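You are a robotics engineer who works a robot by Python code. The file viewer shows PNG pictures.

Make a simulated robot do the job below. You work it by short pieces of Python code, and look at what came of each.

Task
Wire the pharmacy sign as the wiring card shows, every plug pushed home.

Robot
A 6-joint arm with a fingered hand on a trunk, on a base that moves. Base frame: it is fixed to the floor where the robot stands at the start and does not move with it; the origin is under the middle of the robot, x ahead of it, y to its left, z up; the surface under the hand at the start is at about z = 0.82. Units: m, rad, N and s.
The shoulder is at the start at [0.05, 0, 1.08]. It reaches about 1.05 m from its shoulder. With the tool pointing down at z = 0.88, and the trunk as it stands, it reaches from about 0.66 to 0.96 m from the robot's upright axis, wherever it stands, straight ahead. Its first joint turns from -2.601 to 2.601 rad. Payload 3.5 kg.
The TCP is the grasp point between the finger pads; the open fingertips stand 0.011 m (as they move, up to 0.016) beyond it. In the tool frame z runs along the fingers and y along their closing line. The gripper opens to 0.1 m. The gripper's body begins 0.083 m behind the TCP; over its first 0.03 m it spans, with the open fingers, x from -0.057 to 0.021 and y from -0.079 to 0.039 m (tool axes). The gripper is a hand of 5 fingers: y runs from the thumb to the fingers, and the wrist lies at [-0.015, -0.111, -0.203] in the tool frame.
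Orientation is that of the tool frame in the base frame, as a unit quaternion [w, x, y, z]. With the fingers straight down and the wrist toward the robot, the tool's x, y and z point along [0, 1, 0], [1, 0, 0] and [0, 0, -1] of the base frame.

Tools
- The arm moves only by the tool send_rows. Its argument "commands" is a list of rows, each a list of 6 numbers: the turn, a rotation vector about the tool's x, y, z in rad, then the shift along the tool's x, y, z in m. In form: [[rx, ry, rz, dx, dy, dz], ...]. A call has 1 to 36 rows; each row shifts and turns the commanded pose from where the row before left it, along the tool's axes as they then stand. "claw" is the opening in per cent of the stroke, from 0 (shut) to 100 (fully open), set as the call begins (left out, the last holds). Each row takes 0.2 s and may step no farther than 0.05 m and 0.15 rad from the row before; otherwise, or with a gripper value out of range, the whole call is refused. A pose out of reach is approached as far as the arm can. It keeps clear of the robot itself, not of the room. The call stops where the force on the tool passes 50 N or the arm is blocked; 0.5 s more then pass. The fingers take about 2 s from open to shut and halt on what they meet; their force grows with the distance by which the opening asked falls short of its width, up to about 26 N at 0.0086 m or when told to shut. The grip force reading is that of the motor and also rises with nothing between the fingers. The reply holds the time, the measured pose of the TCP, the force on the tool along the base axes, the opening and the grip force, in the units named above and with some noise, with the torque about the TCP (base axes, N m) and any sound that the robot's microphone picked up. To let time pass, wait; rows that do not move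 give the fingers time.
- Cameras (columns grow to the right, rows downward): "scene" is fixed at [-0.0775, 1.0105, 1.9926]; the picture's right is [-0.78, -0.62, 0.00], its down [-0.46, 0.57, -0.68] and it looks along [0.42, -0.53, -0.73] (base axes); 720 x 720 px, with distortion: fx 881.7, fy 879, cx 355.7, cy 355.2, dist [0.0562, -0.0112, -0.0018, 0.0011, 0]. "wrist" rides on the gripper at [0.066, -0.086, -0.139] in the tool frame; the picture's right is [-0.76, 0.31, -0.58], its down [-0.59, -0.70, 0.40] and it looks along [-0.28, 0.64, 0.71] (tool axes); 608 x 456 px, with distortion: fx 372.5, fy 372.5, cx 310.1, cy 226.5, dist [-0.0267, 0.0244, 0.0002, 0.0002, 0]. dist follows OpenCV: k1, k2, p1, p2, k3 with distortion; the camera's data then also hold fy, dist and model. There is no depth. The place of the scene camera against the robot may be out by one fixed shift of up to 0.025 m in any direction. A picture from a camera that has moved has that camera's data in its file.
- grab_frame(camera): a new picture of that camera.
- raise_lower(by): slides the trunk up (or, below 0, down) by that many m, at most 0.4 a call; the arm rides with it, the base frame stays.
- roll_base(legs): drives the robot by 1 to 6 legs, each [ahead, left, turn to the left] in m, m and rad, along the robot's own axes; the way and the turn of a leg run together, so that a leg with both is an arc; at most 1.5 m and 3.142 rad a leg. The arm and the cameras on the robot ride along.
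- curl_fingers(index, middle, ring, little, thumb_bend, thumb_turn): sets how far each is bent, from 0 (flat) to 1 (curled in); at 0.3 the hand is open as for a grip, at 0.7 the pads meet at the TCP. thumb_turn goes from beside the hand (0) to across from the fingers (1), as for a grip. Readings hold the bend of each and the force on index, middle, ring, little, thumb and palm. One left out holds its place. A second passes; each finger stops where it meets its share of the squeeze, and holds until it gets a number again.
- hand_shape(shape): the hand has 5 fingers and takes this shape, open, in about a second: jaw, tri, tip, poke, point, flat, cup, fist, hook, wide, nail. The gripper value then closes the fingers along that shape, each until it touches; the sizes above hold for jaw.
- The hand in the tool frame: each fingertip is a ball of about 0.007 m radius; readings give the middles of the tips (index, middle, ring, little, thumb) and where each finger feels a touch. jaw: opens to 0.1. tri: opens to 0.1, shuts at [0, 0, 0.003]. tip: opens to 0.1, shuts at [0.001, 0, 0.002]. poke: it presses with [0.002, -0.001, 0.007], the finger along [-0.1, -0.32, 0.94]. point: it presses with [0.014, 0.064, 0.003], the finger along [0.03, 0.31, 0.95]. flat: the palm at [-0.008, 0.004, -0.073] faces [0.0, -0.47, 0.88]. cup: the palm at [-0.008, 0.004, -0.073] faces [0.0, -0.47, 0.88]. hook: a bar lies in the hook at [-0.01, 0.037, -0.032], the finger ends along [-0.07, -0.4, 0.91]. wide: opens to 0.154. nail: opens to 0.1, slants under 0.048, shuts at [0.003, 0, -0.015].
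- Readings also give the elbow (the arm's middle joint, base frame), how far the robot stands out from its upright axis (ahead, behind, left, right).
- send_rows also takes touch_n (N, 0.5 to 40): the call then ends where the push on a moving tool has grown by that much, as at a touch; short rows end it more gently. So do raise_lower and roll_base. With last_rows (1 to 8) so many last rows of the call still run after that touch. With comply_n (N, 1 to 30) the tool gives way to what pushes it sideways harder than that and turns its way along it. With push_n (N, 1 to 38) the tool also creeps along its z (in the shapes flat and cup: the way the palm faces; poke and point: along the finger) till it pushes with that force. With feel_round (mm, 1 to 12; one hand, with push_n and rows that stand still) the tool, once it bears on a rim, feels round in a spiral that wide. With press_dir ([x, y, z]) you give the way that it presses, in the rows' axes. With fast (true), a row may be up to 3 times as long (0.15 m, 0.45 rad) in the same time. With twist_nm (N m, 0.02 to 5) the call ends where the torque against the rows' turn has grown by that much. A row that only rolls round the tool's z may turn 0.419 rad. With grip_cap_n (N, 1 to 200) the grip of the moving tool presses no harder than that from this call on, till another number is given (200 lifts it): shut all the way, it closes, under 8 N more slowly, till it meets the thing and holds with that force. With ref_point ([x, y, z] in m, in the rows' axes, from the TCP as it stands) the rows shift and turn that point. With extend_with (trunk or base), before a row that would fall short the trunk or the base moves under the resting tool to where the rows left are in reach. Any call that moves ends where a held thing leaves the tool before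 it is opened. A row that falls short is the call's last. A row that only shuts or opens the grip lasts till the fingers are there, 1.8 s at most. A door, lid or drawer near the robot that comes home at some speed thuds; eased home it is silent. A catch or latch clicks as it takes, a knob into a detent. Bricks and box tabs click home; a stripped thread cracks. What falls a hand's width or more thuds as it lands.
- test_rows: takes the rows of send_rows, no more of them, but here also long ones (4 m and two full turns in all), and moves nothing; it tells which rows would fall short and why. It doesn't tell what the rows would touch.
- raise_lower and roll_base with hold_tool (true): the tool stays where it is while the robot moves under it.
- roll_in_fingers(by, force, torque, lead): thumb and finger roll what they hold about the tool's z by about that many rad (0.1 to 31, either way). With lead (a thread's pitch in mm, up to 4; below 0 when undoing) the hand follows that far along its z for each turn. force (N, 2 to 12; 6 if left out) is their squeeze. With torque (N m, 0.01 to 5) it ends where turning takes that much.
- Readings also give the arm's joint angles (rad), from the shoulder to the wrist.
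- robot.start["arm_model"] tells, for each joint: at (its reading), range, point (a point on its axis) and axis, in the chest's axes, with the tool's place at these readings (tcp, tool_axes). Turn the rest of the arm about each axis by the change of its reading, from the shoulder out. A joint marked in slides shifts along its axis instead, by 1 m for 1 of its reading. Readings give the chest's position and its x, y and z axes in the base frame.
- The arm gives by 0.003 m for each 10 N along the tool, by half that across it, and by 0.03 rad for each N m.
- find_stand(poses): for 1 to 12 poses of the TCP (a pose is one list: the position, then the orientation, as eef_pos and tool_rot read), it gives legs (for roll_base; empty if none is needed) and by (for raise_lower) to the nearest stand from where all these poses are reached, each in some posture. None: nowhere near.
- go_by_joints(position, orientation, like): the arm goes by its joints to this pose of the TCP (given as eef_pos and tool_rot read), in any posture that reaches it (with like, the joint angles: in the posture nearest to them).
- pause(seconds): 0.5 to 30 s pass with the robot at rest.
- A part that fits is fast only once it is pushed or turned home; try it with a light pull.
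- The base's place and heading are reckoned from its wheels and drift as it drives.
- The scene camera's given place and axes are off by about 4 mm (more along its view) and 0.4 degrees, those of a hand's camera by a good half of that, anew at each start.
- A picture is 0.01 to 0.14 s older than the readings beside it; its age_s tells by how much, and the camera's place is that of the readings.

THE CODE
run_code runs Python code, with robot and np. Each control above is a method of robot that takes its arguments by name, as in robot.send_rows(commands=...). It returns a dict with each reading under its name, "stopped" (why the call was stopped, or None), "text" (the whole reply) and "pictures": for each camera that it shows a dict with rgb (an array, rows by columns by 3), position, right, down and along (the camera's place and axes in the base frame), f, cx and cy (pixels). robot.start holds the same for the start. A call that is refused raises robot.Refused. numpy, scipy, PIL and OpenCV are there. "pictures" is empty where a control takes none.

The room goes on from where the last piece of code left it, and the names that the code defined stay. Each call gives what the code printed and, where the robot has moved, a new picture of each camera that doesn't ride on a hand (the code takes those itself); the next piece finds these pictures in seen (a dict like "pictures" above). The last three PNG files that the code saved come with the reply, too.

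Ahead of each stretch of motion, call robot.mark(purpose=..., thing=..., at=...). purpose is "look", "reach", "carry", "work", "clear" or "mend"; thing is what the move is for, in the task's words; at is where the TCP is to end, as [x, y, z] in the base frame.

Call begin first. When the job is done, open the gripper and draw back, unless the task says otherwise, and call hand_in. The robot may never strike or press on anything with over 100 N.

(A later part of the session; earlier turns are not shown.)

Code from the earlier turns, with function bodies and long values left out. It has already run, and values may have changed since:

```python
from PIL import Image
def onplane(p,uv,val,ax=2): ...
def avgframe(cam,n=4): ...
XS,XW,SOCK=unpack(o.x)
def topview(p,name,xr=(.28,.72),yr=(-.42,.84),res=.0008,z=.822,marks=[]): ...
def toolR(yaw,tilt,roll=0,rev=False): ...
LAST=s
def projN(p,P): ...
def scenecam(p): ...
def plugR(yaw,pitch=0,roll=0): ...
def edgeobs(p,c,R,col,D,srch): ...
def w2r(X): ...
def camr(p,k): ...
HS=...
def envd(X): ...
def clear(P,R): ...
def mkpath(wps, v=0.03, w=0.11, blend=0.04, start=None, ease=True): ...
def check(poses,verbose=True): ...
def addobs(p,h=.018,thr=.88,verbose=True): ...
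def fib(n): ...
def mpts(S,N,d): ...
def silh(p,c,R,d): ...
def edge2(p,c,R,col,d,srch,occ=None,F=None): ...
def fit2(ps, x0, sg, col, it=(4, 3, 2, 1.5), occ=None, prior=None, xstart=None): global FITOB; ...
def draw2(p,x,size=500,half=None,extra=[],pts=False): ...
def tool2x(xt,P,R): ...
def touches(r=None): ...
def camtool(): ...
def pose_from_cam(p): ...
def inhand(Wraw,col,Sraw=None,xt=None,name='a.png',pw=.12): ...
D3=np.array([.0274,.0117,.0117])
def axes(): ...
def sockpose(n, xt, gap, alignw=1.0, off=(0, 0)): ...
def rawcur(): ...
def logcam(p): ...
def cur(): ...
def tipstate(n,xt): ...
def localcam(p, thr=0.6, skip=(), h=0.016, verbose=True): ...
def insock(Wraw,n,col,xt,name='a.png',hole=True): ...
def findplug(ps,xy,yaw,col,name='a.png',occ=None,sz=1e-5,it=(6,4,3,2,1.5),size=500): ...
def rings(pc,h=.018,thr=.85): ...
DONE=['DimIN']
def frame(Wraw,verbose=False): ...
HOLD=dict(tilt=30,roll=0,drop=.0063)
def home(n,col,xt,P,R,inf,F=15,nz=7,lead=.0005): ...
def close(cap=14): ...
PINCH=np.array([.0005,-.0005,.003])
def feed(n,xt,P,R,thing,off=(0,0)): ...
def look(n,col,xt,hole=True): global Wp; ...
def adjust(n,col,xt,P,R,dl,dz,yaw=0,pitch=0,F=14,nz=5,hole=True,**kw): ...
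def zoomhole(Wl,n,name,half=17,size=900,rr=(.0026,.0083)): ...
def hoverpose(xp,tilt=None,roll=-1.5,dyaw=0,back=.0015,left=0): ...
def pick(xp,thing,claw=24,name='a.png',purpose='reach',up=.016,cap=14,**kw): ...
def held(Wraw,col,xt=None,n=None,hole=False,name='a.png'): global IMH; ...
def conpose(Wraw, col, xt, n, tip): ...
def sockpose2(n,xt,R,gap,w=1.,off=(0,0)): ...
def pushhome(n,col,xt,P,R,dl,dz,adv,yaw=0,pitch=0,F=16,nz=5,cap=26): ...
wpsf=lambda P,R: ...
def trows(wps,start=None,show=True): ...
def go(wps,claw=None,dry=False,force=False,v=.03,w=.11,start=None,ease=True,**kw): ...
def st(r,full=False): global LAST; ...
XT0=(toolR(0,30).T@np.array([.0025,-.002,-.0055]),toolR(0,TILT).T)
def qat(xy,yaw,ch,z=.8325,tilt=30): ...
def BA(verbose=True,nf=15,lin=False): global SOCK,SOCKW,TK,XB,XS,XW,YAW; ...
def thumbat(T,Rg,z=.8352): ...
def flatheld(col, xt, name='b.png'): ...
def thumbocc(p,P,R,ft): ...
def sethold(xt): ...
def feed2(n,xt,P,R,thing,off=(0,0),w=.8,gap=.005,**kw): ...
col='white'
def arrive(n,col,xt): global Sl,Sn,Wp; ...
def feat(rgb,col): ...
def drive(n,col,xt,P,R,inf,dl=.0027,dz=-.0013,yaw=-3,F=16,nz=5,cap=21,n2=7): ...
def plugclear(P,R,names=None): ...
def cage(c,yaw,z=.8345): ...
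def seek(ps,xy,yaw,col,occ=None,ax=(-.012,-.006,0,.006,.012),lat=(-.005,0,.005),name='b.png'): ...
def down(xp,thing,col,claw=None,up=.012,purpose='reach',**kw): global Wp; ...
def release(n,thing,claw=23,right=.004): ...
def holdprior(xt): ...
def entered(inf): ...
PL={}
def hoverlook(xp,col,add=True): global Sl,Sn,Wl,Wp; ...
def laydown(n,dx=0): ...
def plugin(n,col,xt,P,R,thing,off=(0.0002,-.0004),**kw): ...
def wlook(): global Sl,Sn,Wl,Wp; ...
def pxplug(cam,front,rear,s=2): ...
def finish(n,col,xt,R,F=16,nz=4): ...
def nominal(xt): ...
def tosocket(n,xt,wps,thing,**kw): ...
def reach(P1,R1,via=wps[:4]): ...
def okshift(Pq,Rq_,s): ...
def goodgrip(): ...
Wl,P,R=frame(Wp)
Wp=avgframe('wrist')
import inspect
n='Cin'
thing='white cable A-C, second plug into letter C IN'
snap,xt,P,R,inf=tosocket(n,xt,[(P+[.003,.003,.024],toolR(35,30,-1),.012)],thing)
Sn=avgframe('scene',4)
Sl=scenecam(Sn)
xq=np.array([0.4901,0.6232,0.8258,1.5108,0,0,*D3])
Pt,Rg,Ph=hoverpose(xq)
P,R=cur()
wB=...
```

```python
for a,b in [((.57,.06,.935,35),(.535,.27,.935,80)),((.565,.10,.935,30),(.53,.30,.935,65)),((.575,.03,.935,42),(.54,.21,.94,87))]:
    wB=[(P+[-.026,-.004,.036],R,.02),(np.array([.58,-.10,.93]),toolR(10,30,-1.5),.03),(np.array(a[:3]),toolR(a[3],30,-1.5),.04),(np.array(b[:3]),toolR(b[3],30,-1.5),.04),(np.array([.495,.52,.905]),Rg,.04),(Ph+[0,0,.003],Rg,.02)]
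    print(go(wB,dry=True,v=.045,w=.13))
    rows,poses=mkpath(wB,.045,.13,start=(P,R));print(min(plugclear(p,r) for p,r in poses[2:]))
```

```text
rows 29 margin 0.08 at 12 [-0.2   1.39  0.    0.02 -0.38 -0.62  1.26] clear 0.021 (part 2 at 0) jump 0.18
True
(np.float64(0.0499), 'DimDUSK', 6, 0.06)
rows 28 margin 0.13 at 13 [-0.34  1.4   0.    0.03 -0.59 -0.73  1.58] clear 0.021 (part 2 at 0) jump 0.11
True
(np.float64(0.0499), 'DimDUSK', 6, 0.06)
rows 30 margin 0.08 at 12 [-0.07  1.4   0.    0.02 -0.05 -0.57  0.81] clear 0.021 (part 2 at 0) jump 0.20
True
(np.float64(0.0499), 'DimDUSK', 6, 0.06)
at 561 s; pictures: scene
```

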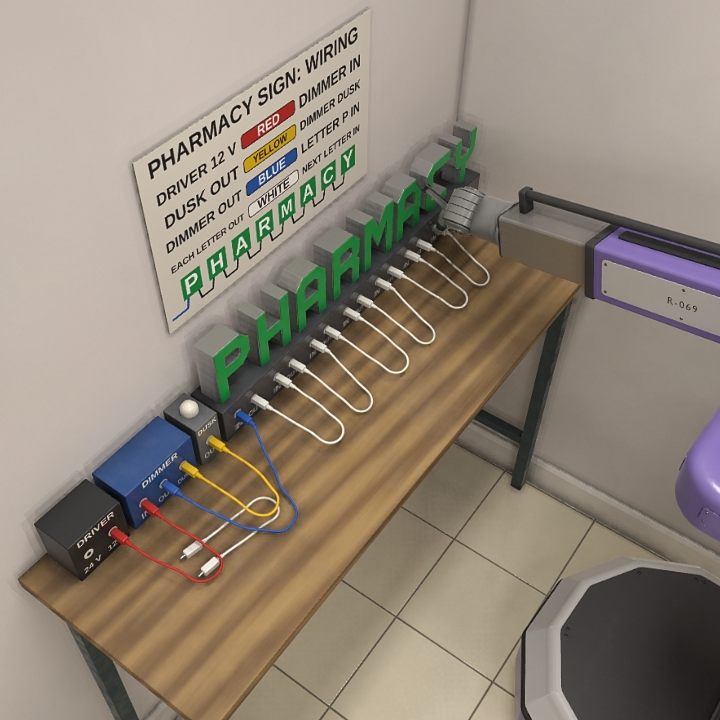

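```python
P,R=release('Cin',thing,claw=23,right=.005)
thing='last white cable (C to Y), first plug'
robot.mark(purpose='reach',thing=thing,at=Pt.tolist())
a,b=(.565,.10,.935,30),(.53,.30,.935,65)
wB=[(P+[-.022,-.002,.036],R,.02),(np.array([.58,-.10,.93]),toolR(10,30,-1.5),.03),(np.array(a[:3]),toolR(a[3],30,-1.5),.04),(np.array(b[:3]),toolR(b[3],30,-1.5),.04),(np.array([.495,.52,.905]),Rg,.04),(Ph+[0,0,.003],Rg,.02)]
go(wB,claw=22,v=.045,w=.13)
xp=hoverlook(xq,col)
```

```text
t 562.3 pos [0.6398, -0.1744, 0.8695] F [-0.2, -0.1, -1.0] gap 0.0257 gf 0.0 
[0.0, 0.0209, 0.0039] [0.0005, -0.0211, 0.0023] [0.0, 0.1, 0.1, 0.0, 0.0, 0.0]
rows 28 margin 0.12 at 13 [-0.34  1.4   0.    0.02 -0.59 -0.73  1.59] clear 0.021 (part 2 at 0) jump 0.11
t 569.0 pos [0.4808, 0.5902, 0.8642] F [1.0, 0.7, 0.3] gap 0.0219 gf 0.1 
  err [-4.42   -2.4243 -0.8014] [-0.24 -0.16  0.36]
plug [0.4889 0.6231 0.8258] yaw 86.1 0.21 98
at 569 s; pictures: scene, c.png, a.png
```

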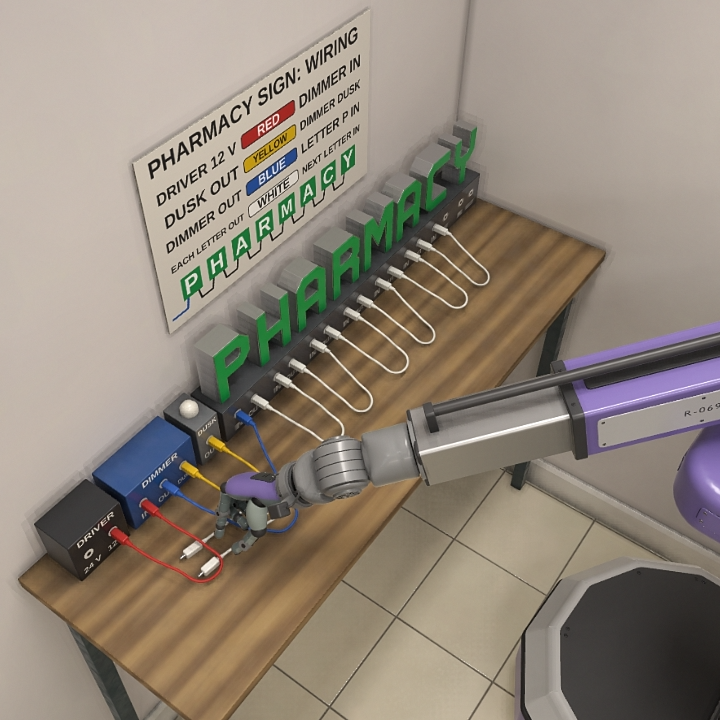

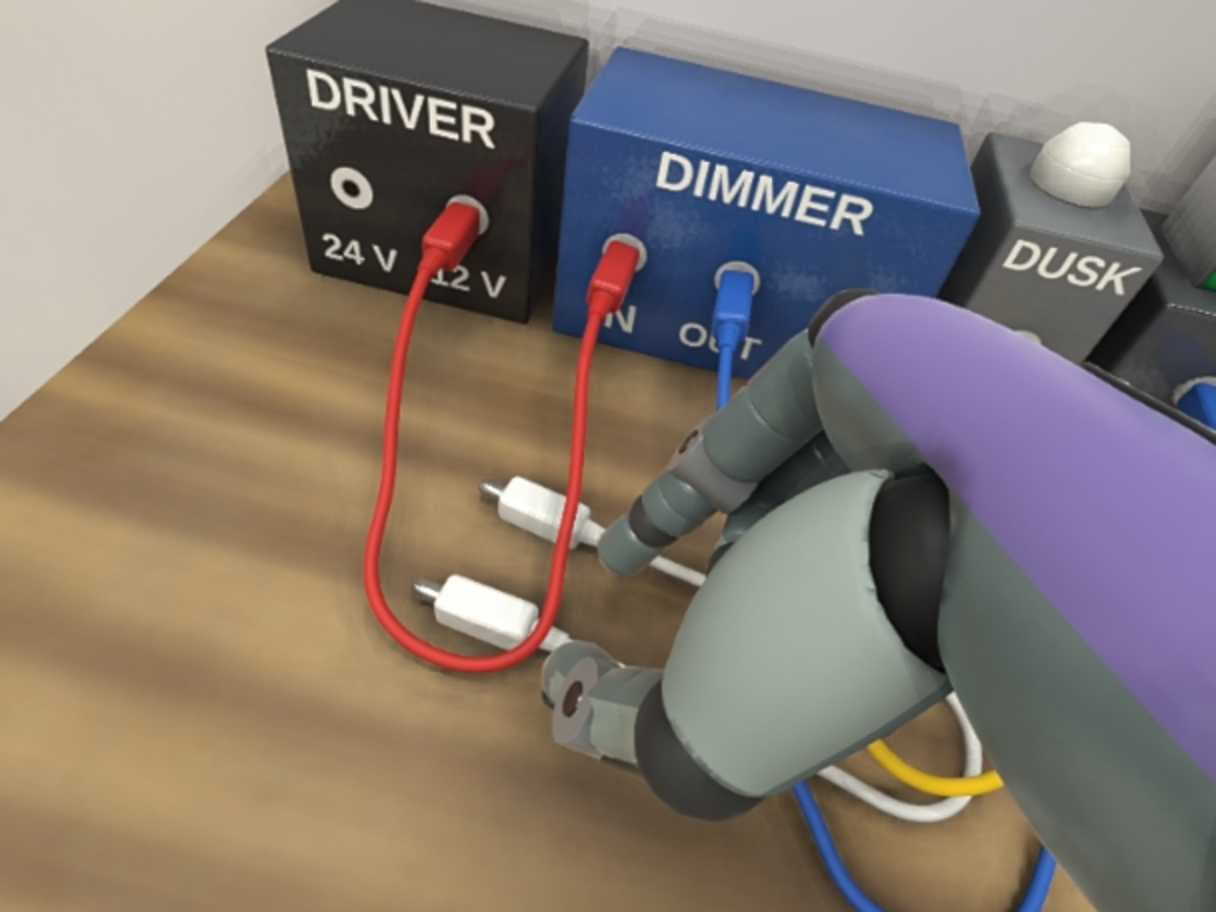

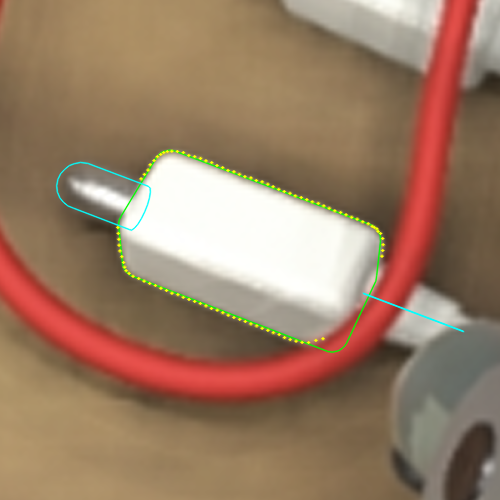

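```python
def redness(im):
    a=im.astype(np.float32);return np.clip((a[...,0]-a[...,1])/(a[...,0]+a[...,1]+20)-.25,0,1)
from scipy.ndimage import map_coordinates,gaussian_filter
rw=gaussian_filter(redness(Wl['rgb']),1.5);rs=gaussian_filter(redness(Sl['rgb']),.8)
pw=np.array([(590,340),(580,420),(572,500),(560,560),(549,615),(533,642),(510,658),(480,664),(450,661),(420,648),(395,630),(378,603),(372,570),(382,510),(392,430)])/2
M=plugR(xp[3])
for p in pw:
    zs=np.arange(.820,.870,.0005);Q=np.array([onplane(Wl,p,z) for z in zs]);u=projN(Sl,Q)
    s=map_coordinates(rs,[u[:,1],u[:,0]],order=1);w=np.clip(s-.6*s.max(),0,None);q=(Q*w[:,None]).sum(0)/w.sum()
    print(p*2,q.round(4),'span',(w>0).sum()*.5,'in plug frame',(M.T@(q-xp[:3])*1000).round(1))
```

```text
[590. 340.] [0.5749 0.6207 0.8601] span 7.0 in plug frame [  3.5 -86.   34.3]
[580. 420.] [0.5472 0.6149 0.8514] span 9.0 in plug frame [ -4.2 -58.6  25.6]
[572. 500.] [0.5218 0.609  0.8444] span 7.0 in plug frame [-11.8 -33.8  18.6]
[560. 560.] [0.5055 0.607  0.837 ] span 9.0 in plug frame [-15.  -17.7  11.2]
[549. 615.] [0.4913 0.6051 0.8307] span 10.0 in plug frame [-17.8  -3.6   4.9]
[533. 642.] [0.4834 0.607  0.828 ] span 8.5 in plug frame [-16.5   4.4   2.2]
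[510. 658.] [0.4783 0.6117 0.8251] span 12.0 in plug frame [-12.1   9.8  -0.7]
[480. 664.] [0.4737 0.6186 0.826 ] span 15.0 in plug frame [-5.6 14.9  0.2]
[450. 661.] [0.4702 0.6255 0.8301] span 24.5 in plug frame [ 1.1 18.9  4.3]
[420. 648.] [0.4661 0.6313 0.8414] span 40.0 in plug frame [ 6.5 23.3 15.6]
[395. 630.] [0.468  0.6387 0.8428] span 23.0 in plug frame [14.1 21.9 17. ]
[378. 603.] [0.4783 0.6496 0.8329] span 10.0 in plug frame [25.7 12.4  7.1]
[372. 570.] [0.4864 0.6552 0.8345] span 6.5 in plug frame [31.8  4.8  8.7]
[382. 510.] [0.5023 0.6596 0.8401] span 5.0 in plug frame [ 37.2 -10.9  14.3]
[392. 430.] [0.5254 0.667  0.8477] span 6.0 in plug frame [ 46.2 -33.4  21.9]
at 569 s; pictures: none, as the robot has not moved
```

```python
Pt,Rg,Ph=hoverpose(xp,back=.001);M=plugR(xp[3]);L=M[:,1];Zv=np.array([0,0,1.])
robot.mark(purpose='reach',thing=thing,at=(Pt-L*.009).tolist())
go([(Pt-L*.003+Zv*.019-M[:,0]*.003,Rg,.005),(Pt-L*.003+Zv*.0048,Rg,.001),(Pt-L*.012+Zv*.0048,Rg,.001)],claw=17,ease=False,touch_n=3)
print(LAST['finger forces'],LAST['fingertips'][0],LAST['fingertips'][4])
P,R=wlook()
xq=seek([Wl],xp[:2]-L[:2]*.007,np.degrees(xp[3])-4,col,[thumbocc(Wl,P,R,LAST['fingertips'])],ax=(-.003,0,.003),lat=(-.004,-.002,0,.002,.004),name='a.png')
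```

```text
rows 31 margin 0.59 at 30 [-0.82  1.3   0.    0.21 -0.45 -0.54  1.35] clear 0.014 (part 7 at 21) jump 0.01
t 573.8 pos [0.4932, 0.6198, 0.8399] F [0.2, 0.5, 0.3] gap 0.0001 gf 7.5 STOP stopped in row 22: the force on the tool changed by as much as
  err [-9.1596  0.06    2.5839] [ 0.02  0.2  -0.16]
[0.1, 0.0, 0.0, 0.0, 0.0, 0.0] [0.0025, 0.0045, 0.0008] [0.0013, -0.0063, 0.0016]
plug [0.4973 0.6276 0.8258] yaw 78.6 0.09 48
at 574 s; pictures: scene, c.png, a.png
```

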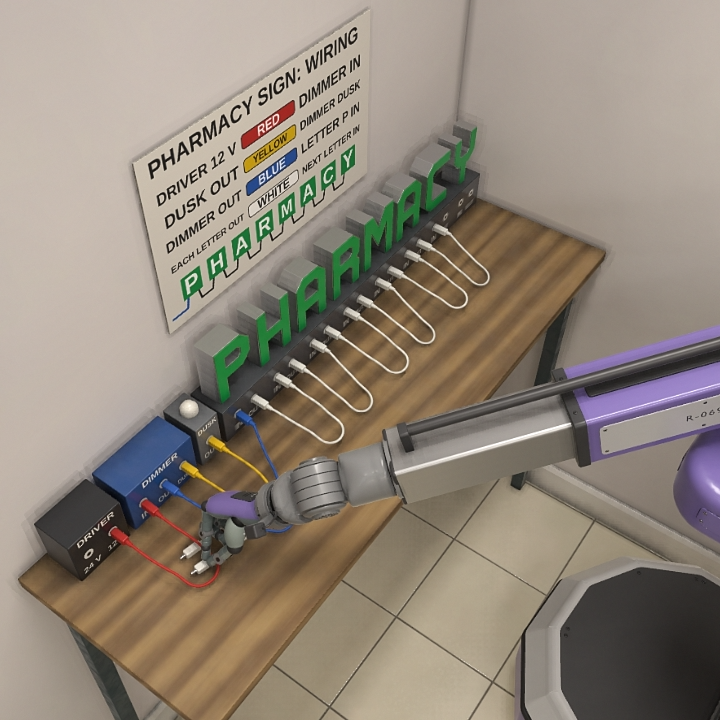

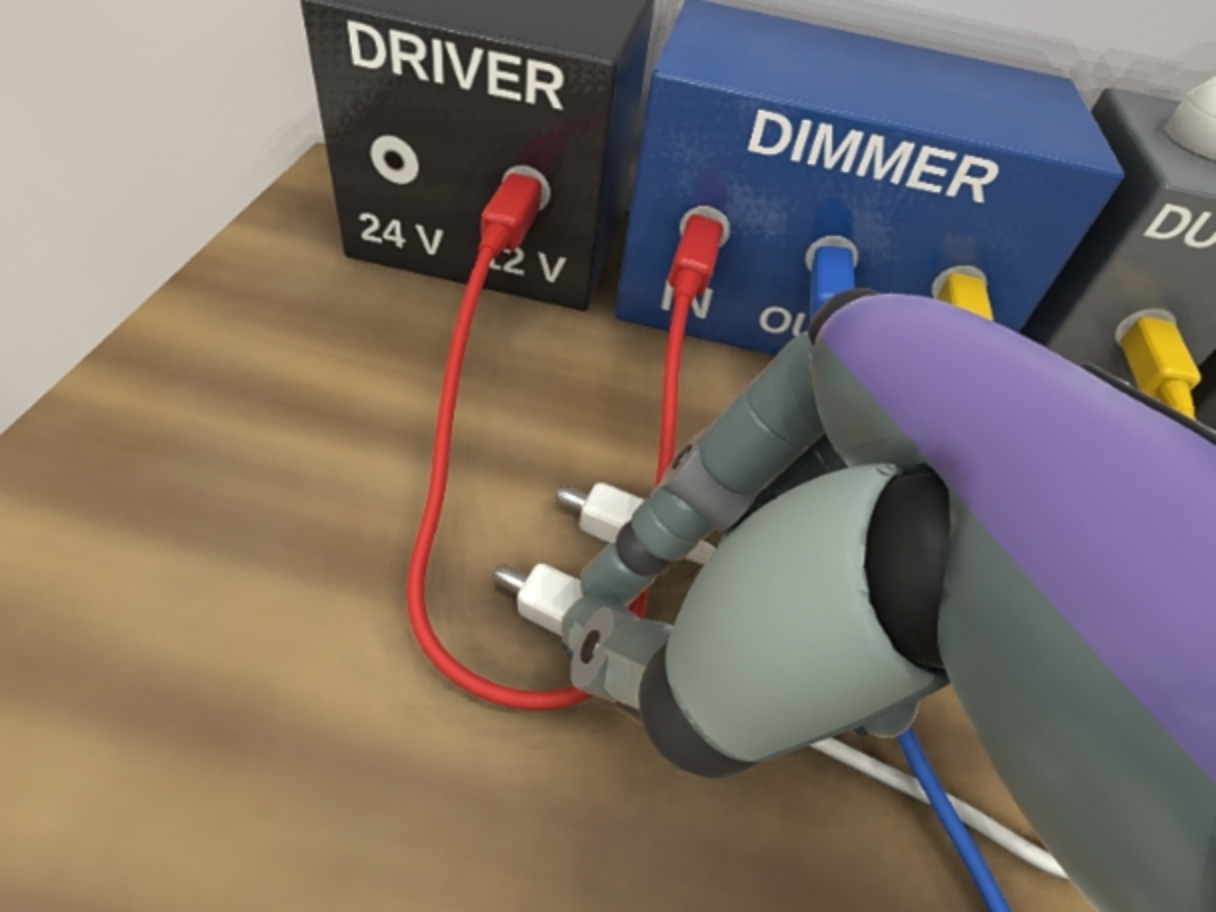

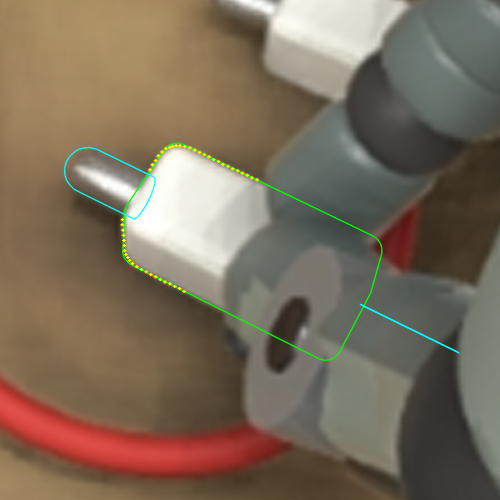

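```python
print(LAST['text'][:1500])
M=plugR(xq[3])
for p in np.array([(585,692),(560,699),(530,700),(500,694),(470,680),(440,655)])/2:
    print([(M.T@(onplane(Wl,p,z)-xq[:3])*1000).round(1) for z in (.823,.829)])
x1=seek([Wl],[.5297,.6193],81,col,None,ax=(-.003,0,.003),lat=(-.002,0,.002),name='b.png');print((M.T@(x1[:3]-xq[:3])*1000).round(1))
```

```text
clock: 573.8
eef_pos: [0.4932, 0.6198, 0.8399]
tool_rot: [-0.169, 0.705, 0.66, 0.196]
ft_force: [0.2, 0.5, 0.3]
torque: [-0.01, 0.01, 0.0]
finger_gap: 0.0001
grasp_force: 7.5
shape: tip
bend: [0.71, 0.93, 0.96, 0.98, 0.73, 1.0]
finger forces: [0.1, 0.0, 0.0, 0.0, 0.0, 0.0]
fingertips: [[0.0025, 0.0045, 0.0008], [-0.009, -0.0123, -0.035], [-0.0242, -0.0182, -0.0442], [-0.0323, -0.0172, -0.0531], [0.0013, -0.0063, 0.0016]]
joint angles: [-0.824, 1.306, 0.0, 0.208, -0.454, -0.552, 1.365]
elbow: [0.3043, 0.4409, 1.0327]
joints allow a turn about the tool's z of: [1.571, -0.349]
trunk travel left (down, up): [-0.683, 0.027]
robot x, y, heading: [-0.1336, 0.022, 0.001]
stands out: [0.663, 0.329, 0.609, 0.315]
chest position: [-0.131, 0.027, 1.1888]
chest axes: [[1.0, -0.0016, -0.0005], [0.0016, 1.0, -0.0018], [0.0005, 0.0018, 1.0]]
stopped in row 22: the force on the tool changed by as much as was asked; the commanded pose now lies on the row's line, as far along as the tool got
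[array([-12.4,  17. ,  -2.8]), array([-13.1,  19.6,   3.2])]
[array([-8. , 21.3, -2.8]), array([-8.8, 23.8,  3.2])]
[array([-1.9, 24.9, -2.8]), array([-3. , 27.2,  3.2])]
[array([ 5. , 26.9, -2.8]), array([ 3.6, 29.2,  3.2])]
[array([12.9, 27.3, -2.8]), array([11.3, 29.5,  3.2])]
[array([22.5, 25.4, -2.8]), array([20.6, 27.7,  3.2])]
plug [0.5291 0.6198 0.8258] yaw 84.9 0.3 71
[ -1.4 -32.7   0. ]
at 574 s; pictures: b.png
```

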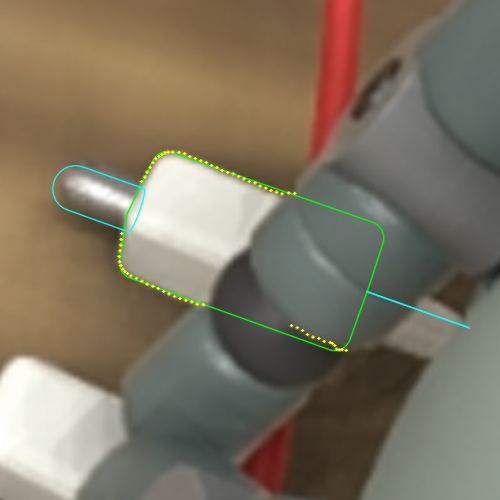

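```python
ok,xq=down(xq,thing,col,claw=22,up=.0125,back=.0012,left=-.0002,dyaw=1)
print(ok,xq)
Image.fromarray(Wp['rgb']).resize((1216,912),Image.BICUBIC).save('c.png')
```

```text
rows 8 margin 0.55 at 7 [-0.85  1.29  0.    0.22 -0.62 -0.6   1.59] clear 0.003 (part 7 at 7) jump 0.13
t 576.0 pos [0.4988, 0.6241, 0.834] F [-0.4, -0.4, -0.6] gap 0.0209 gf 0.1 STOP stopped in row 8: the force on the tool changed by as much as 
  err [-0.3748  0.638   6.6738] [0.03 0.21 0.04]
plug [0.4971 0.6293 0.8258] yaw 79.5 0.15 82
z 0.8337 hand off [-1.5 -0.3  0.8] dyaw 0.9 [0.0, 0.1, 0.0, 0.1, 0.1, 0.1] [0.0001, 0.0176, 0.0045] [-0.0001, -0.0178, 0.0029]
True [0.4971 0.6293 0.8258 1.3867 0.     0.     0.0274 0.0117 0.0117]
at 576 s; pictures: scene, b.png, c.png
```

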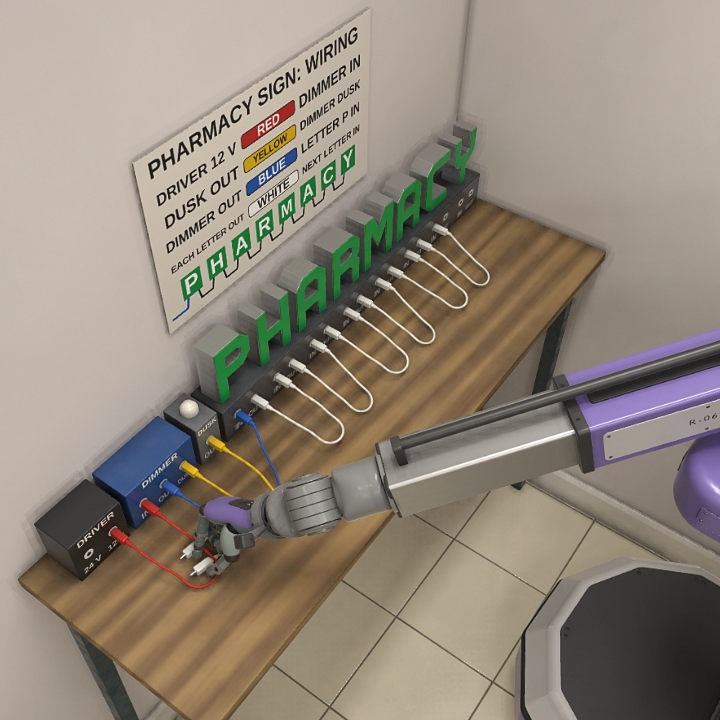

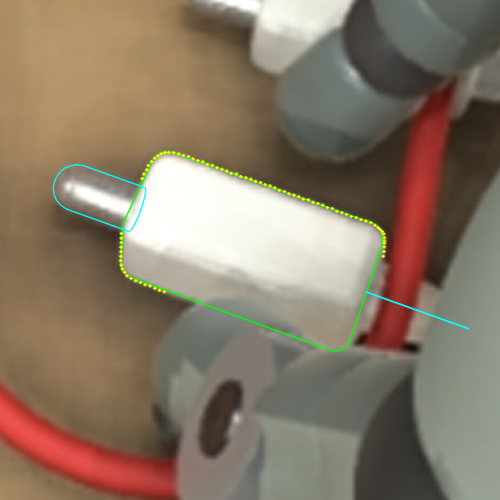

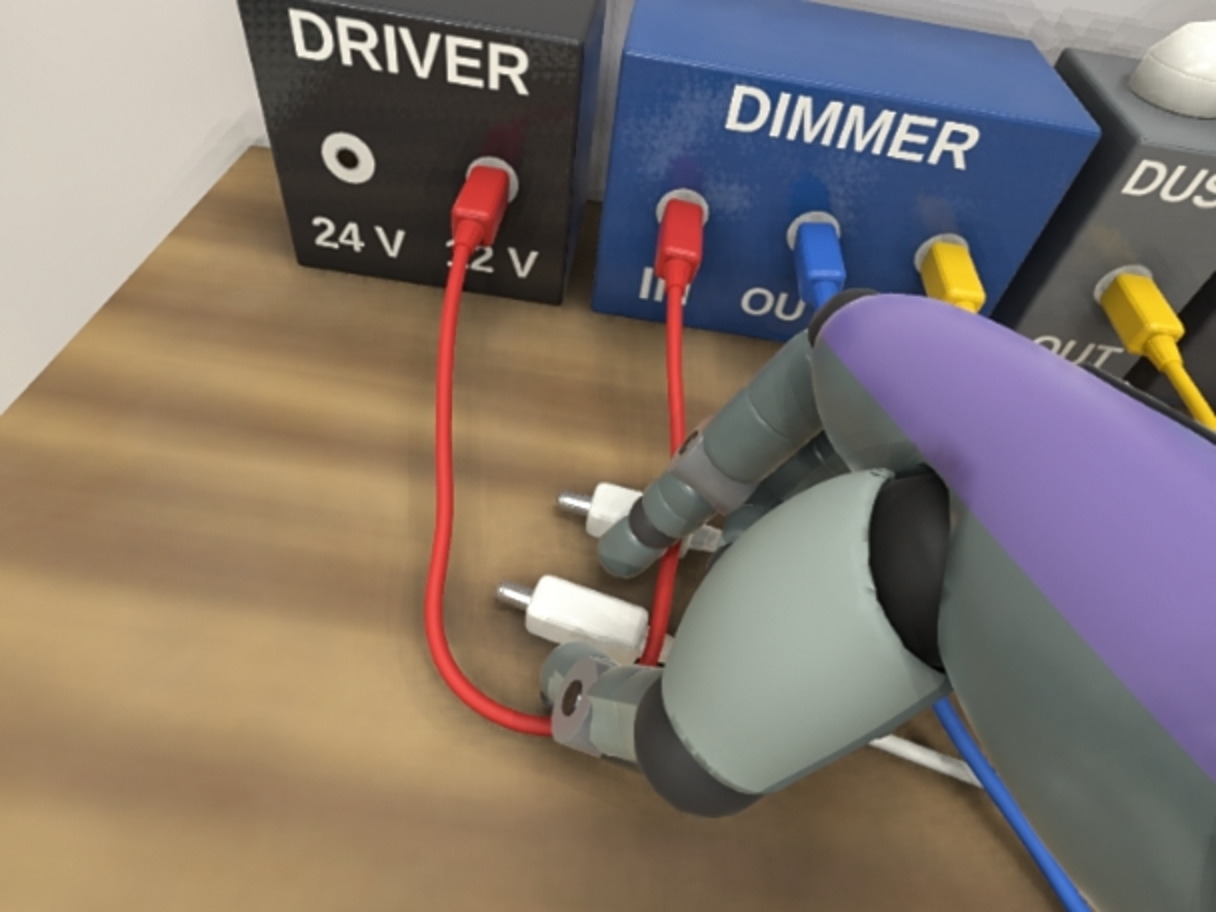

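```python
close(16);xt=flatheld(col,XT0,'a.png');holdprior(xt);print(goodgrip(),HOLD)
print(LAST['eef_pos'],LAST['finger forces'])
```

```text
t 578.3 pos [0.4977, 0.6251, 0.8326] F [-2.1, 0.4, 2.1] gap 0.0091 gf 15.9 
[14.1, 0.0, 0.0, 0.1, 16.9, 0.0] [0.0014, 0.0118, 0.0027] [0.0007, -0.0089, 0.0026]
flat in hand [ 3.1 -2.1 -5.3] ypr [-2.7 -0.3  0.4] z 0.827 0.14 55
True {'tilt': 30, 'roll': 0, 'drop': 0.005344149502649733, 'yaw': np.float64(-0.03647916303637658), 'sy': 0.035, 'sp': 0.022}
[0.4977, 0.6251, 0.8326] [14.1, 0.0, 0.0, 0.1, 16.9, 0.0]
at 578 s; pictures: scene, a.png
```

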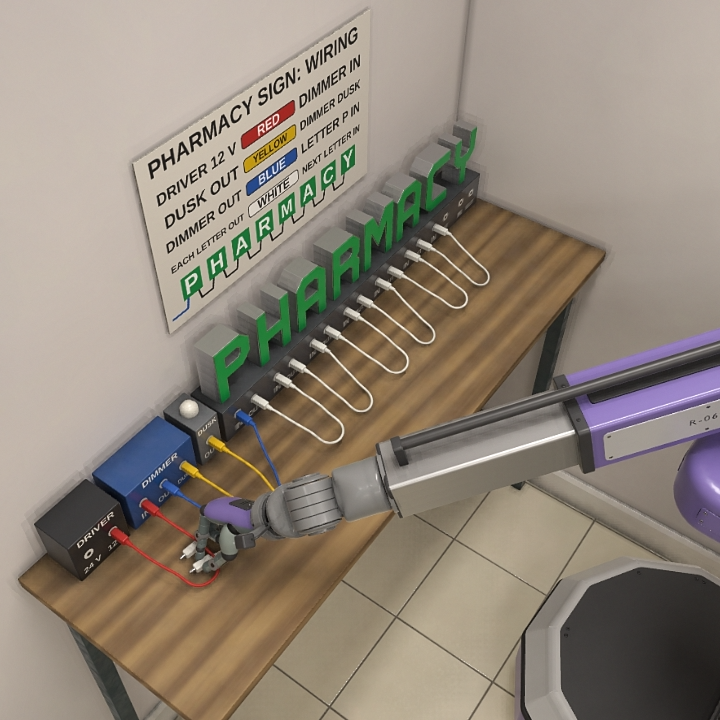

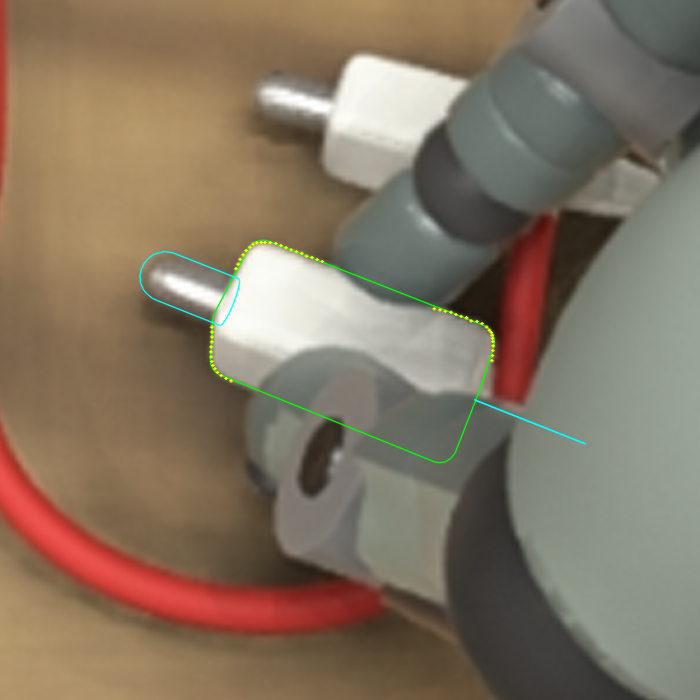

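```python
n='Cout'; P,R=cur()
w1=[(P+[.001,.008,.018],R,.008),(np.array([.50,.675,.875]),toolR(84,30,-1),.02),(np.array([.485,.735,.93]),toolR(88,30,-1),.03),(np.array([.47,.735,1.03]),toolR(88,30,-1),.03)]
w2=[(np.array([.465,.67,1.14]),toolR(86,30,-1),.03),(np.array([.47,.60,1.205]),toolR(82,30,-1),.03)]
print(go(w1+w2,dry=True,v=.02))
s=SOCK[n];print(s, laydown(n))
```

```text
rows 21 margin 0.32 at 8 [-0.93  1.45  0.    0.27 -0.44 -0.72  1.36] clear 0.010 (part 7 at 0) jump 0.04
True
[ 0.6552 -0.2147  0.8653] [(array([ 0.6302, -0.2767,  1.135 ]), array([[ 0.8655,  0.0349,  0.4997],
       [ 0.0302, -0.9994,  0.0174],
       [ 0.5   ,  0.    , -0.866 ]]), 0.02), (array([ 0.6282, -0.2787,  1.1   ]), array([[ 0.8655,  0.0349,  0.4997],
       [ 0.0302, -0.9994,  0.0174],
       [ 0.5   ,  0.    , -0.866 ]]), 0.012), (array([ 0.5782, -0.2737,  1.04  ]), array([[ 0.8655,  0.0349,  0.4997],
       [ 0.0302, -0.9994,  0.0174],
       [ 0.5   ,  0.    , -0.866 ]]), 0.02), (array([ 0.5582, -0.2547,  0.96  ]), array([[ 0.8655,  0.0349,  0.4997],
       [ 0.0302, -0.9994,  0.0174],
       [ 0.5   ,  0.    , -0.866 ]]), 0.025)]
at 578 s; pictures: scene
```

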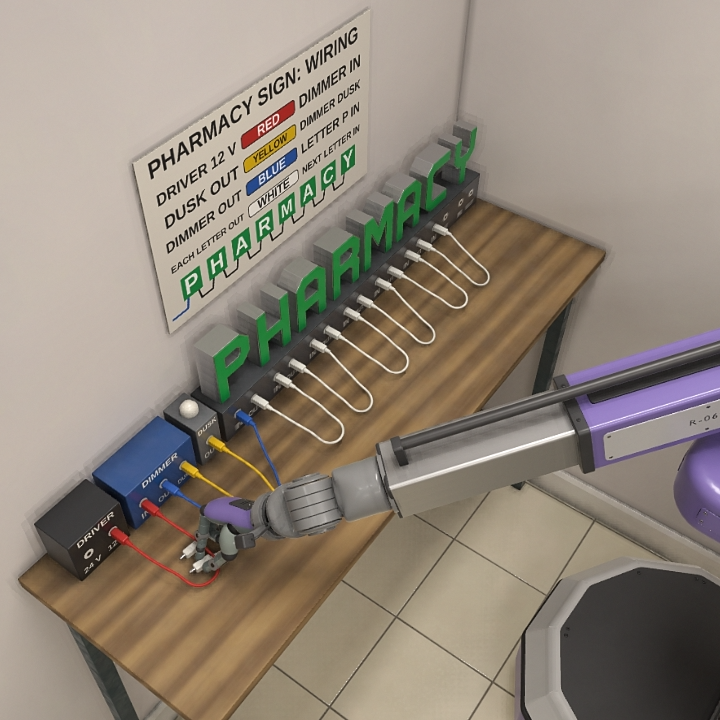

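```python
thing='last white cable (C to Y), first plug into letter C OUT'
Pp,Rp=sockpose(n,nominal(xt),.015,0)
robot.mark(purpose='carry',thing=thing,at=Pp.tolist())
go(w1,v=.016,grip_cap_n=21)
print(LAST['finger forces'],LAST['fingertips'][0],LAST['fingertips'][4])
Wp=avgframe('wrist',2);Image.fromarray(Wp['rgb']).resize((1216,912),Image.BICUBIC).save('c.png')
Sn=avgframe('scene',3);Image.fromarray(Sn['rgb'][400:680,40:360]).resize((960,840),Image.BICUBIC).save('a.png')
```

```text
rows 14 margin 0.32 at 9 [-0.93  1.47  0.    0.27 -0.43 -0.74  1.35] clear 0.010 (part 7 at 0) jump 0.04
t 581.5 pos [0.4733, 0.7369, 0.9963] F [1.4, -0.1, 0.8] gap 0.0 gf 21.4 STOP stopped in row 14: the held thing left the tool; the commanded
    heard: pop, thud
  err [  1.7479   2.5834 -34.8171] [ 0.15 -0.36  0.33]
[0.1, 0.0, 0.1, 0.0, 0.1, 0.0] [0.0052, -0.0083, -0.0045] [-0.0055, 0.0058, -0.0023]
at 582 s; pictures: scene, c.png, a.png
```

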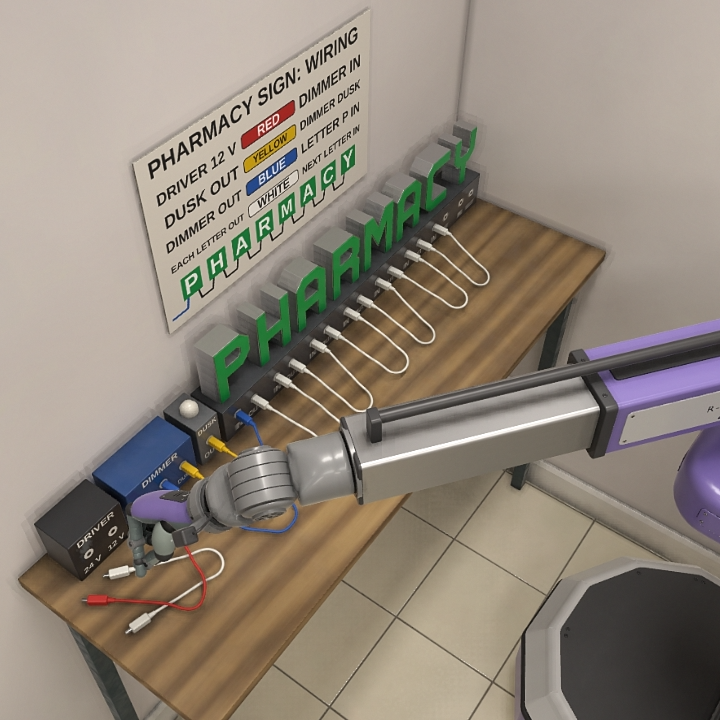

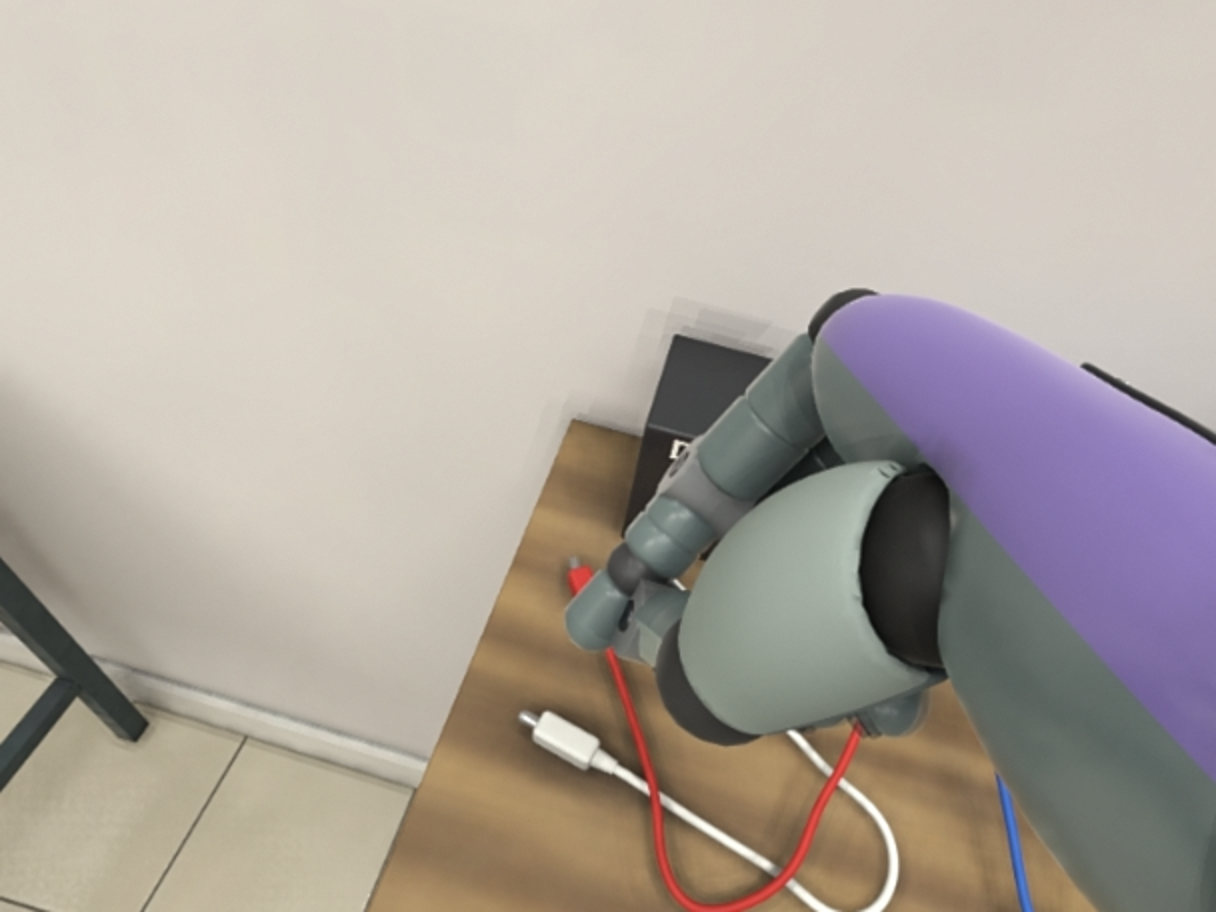

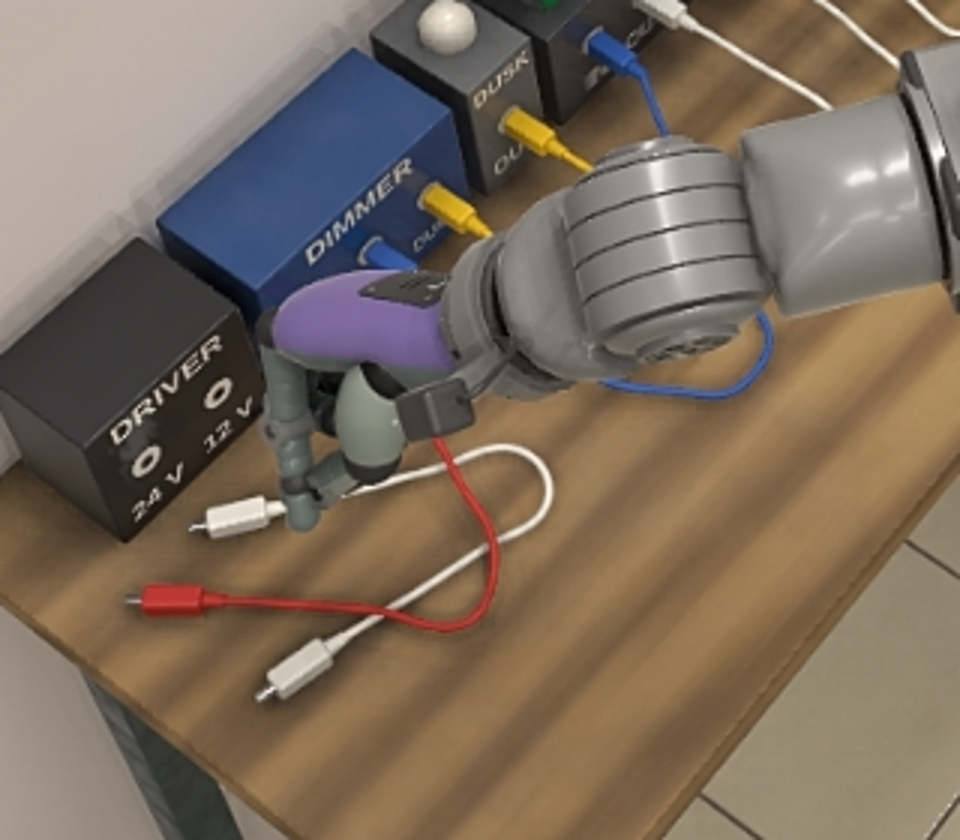

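```python
DONE.remove('D12')
Sn=avgframe('scene',5);Sl=scenecam(Sn)
topview(Sl,'a.png',(.36,.68),(.50,.86),.0004)
def spx(a):return (np.array(a)/3+[40,400])
XQ={}
for k,c,f,r_,nm in [('red','red',(142,600),(203,600),'b.png'),('B2','white',(275,686),(327,652),'c.png'),('B1','white',(207,521),(266,512),None)]:
    xy,y=pxplug(Sl,spx(f),spx(r_),s=1);XQ[k]=seek([Sl],xy,y,c,ax=(-.003,0,.003),lat=(-.003,0,.003),name=nm)
```

```text
plug [0.5744 0.7578 0.8258] yaw 38.2 0.14 50
plug [0.5027 0.7444 0.8258] yaw 79.4 0.07 56
plug [0.584  0.7107 0.8258] yaw 53.7 0.09 53
at 585 s; pictures: a.png, b.png, c.png
```

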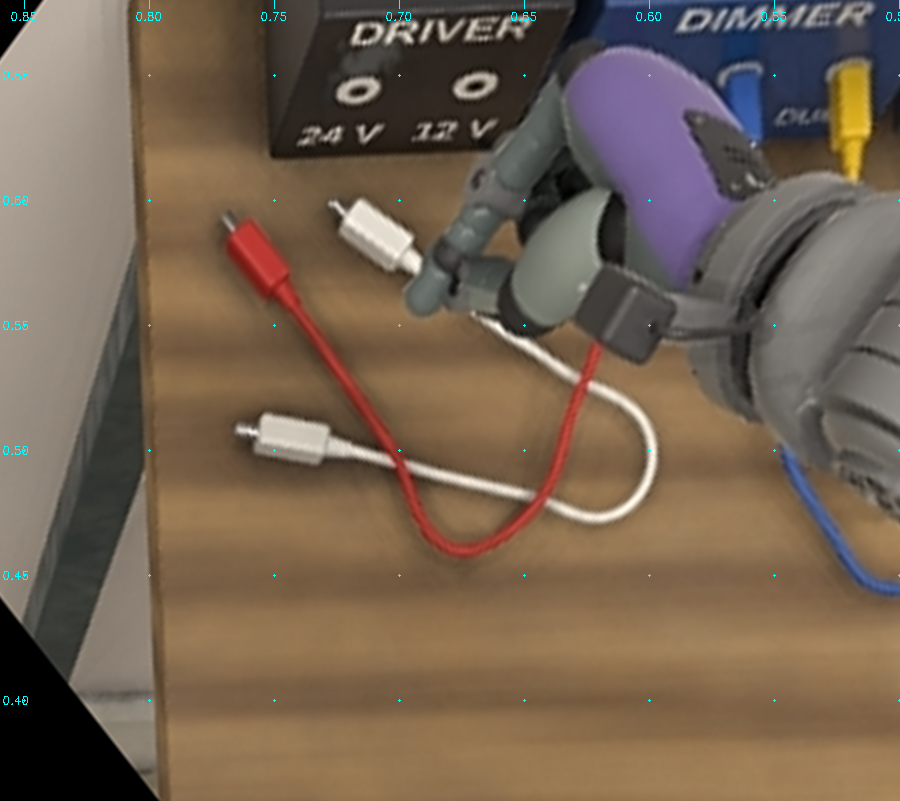

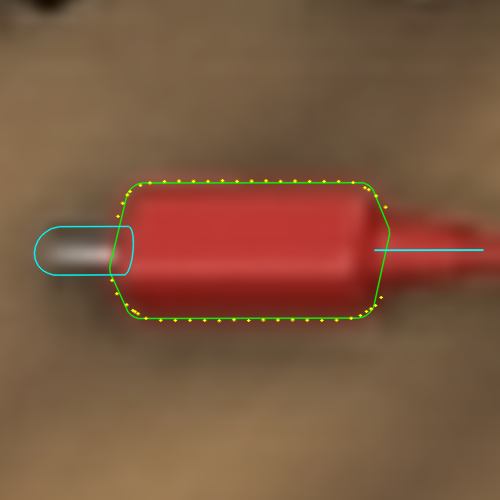

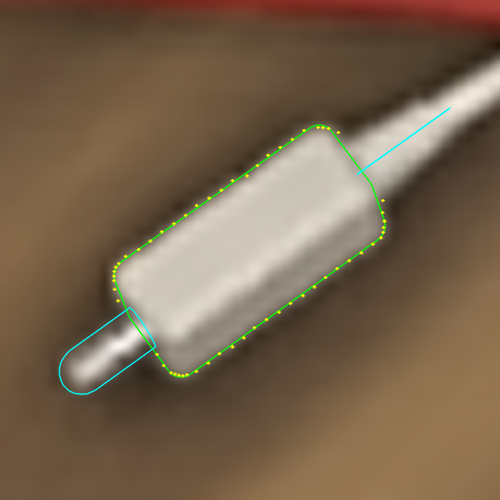

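```python
xq=XQ['B2'];Pt,Rg,Ph=hoverpose(xq)
thing='last white cable (C to Y), first plug'
robot.mark(purpose='mend',thing=thing,at=Pt.tolist())
go([(Ph+[-.002,0,.03],Rg,.02),(Ph,Rg,.02)],claw=26,v=.025)
print(LAST['fingertips'][0],LAST['fingertips'][4])
xp=hoverlook(xq,col)
```

```text
rows 10 margin 0.28 at 9 [-0.93  1.36  0.    0.28 -0.63 -0.71  1.64] clear 0.039 (part 7 at 9) jump 0.05
t 587.3 pos [0.4952, 0.7138, 0.8621] F [-0.2, -0.9, -0.6] gap 0.0238 gf 0.1 
  err [ 0.3578 -0.9927  1.2923] [ 0.09 -0.02  0.06]
[0.0002, 0.0197, 0.004] [0.0002, -0.0214, 0.0028]
plug [0.5032 0.7452 0.8258] yaw 79.5 0.35 110
at 587 s; pictures: scene, c.png, a.png
```

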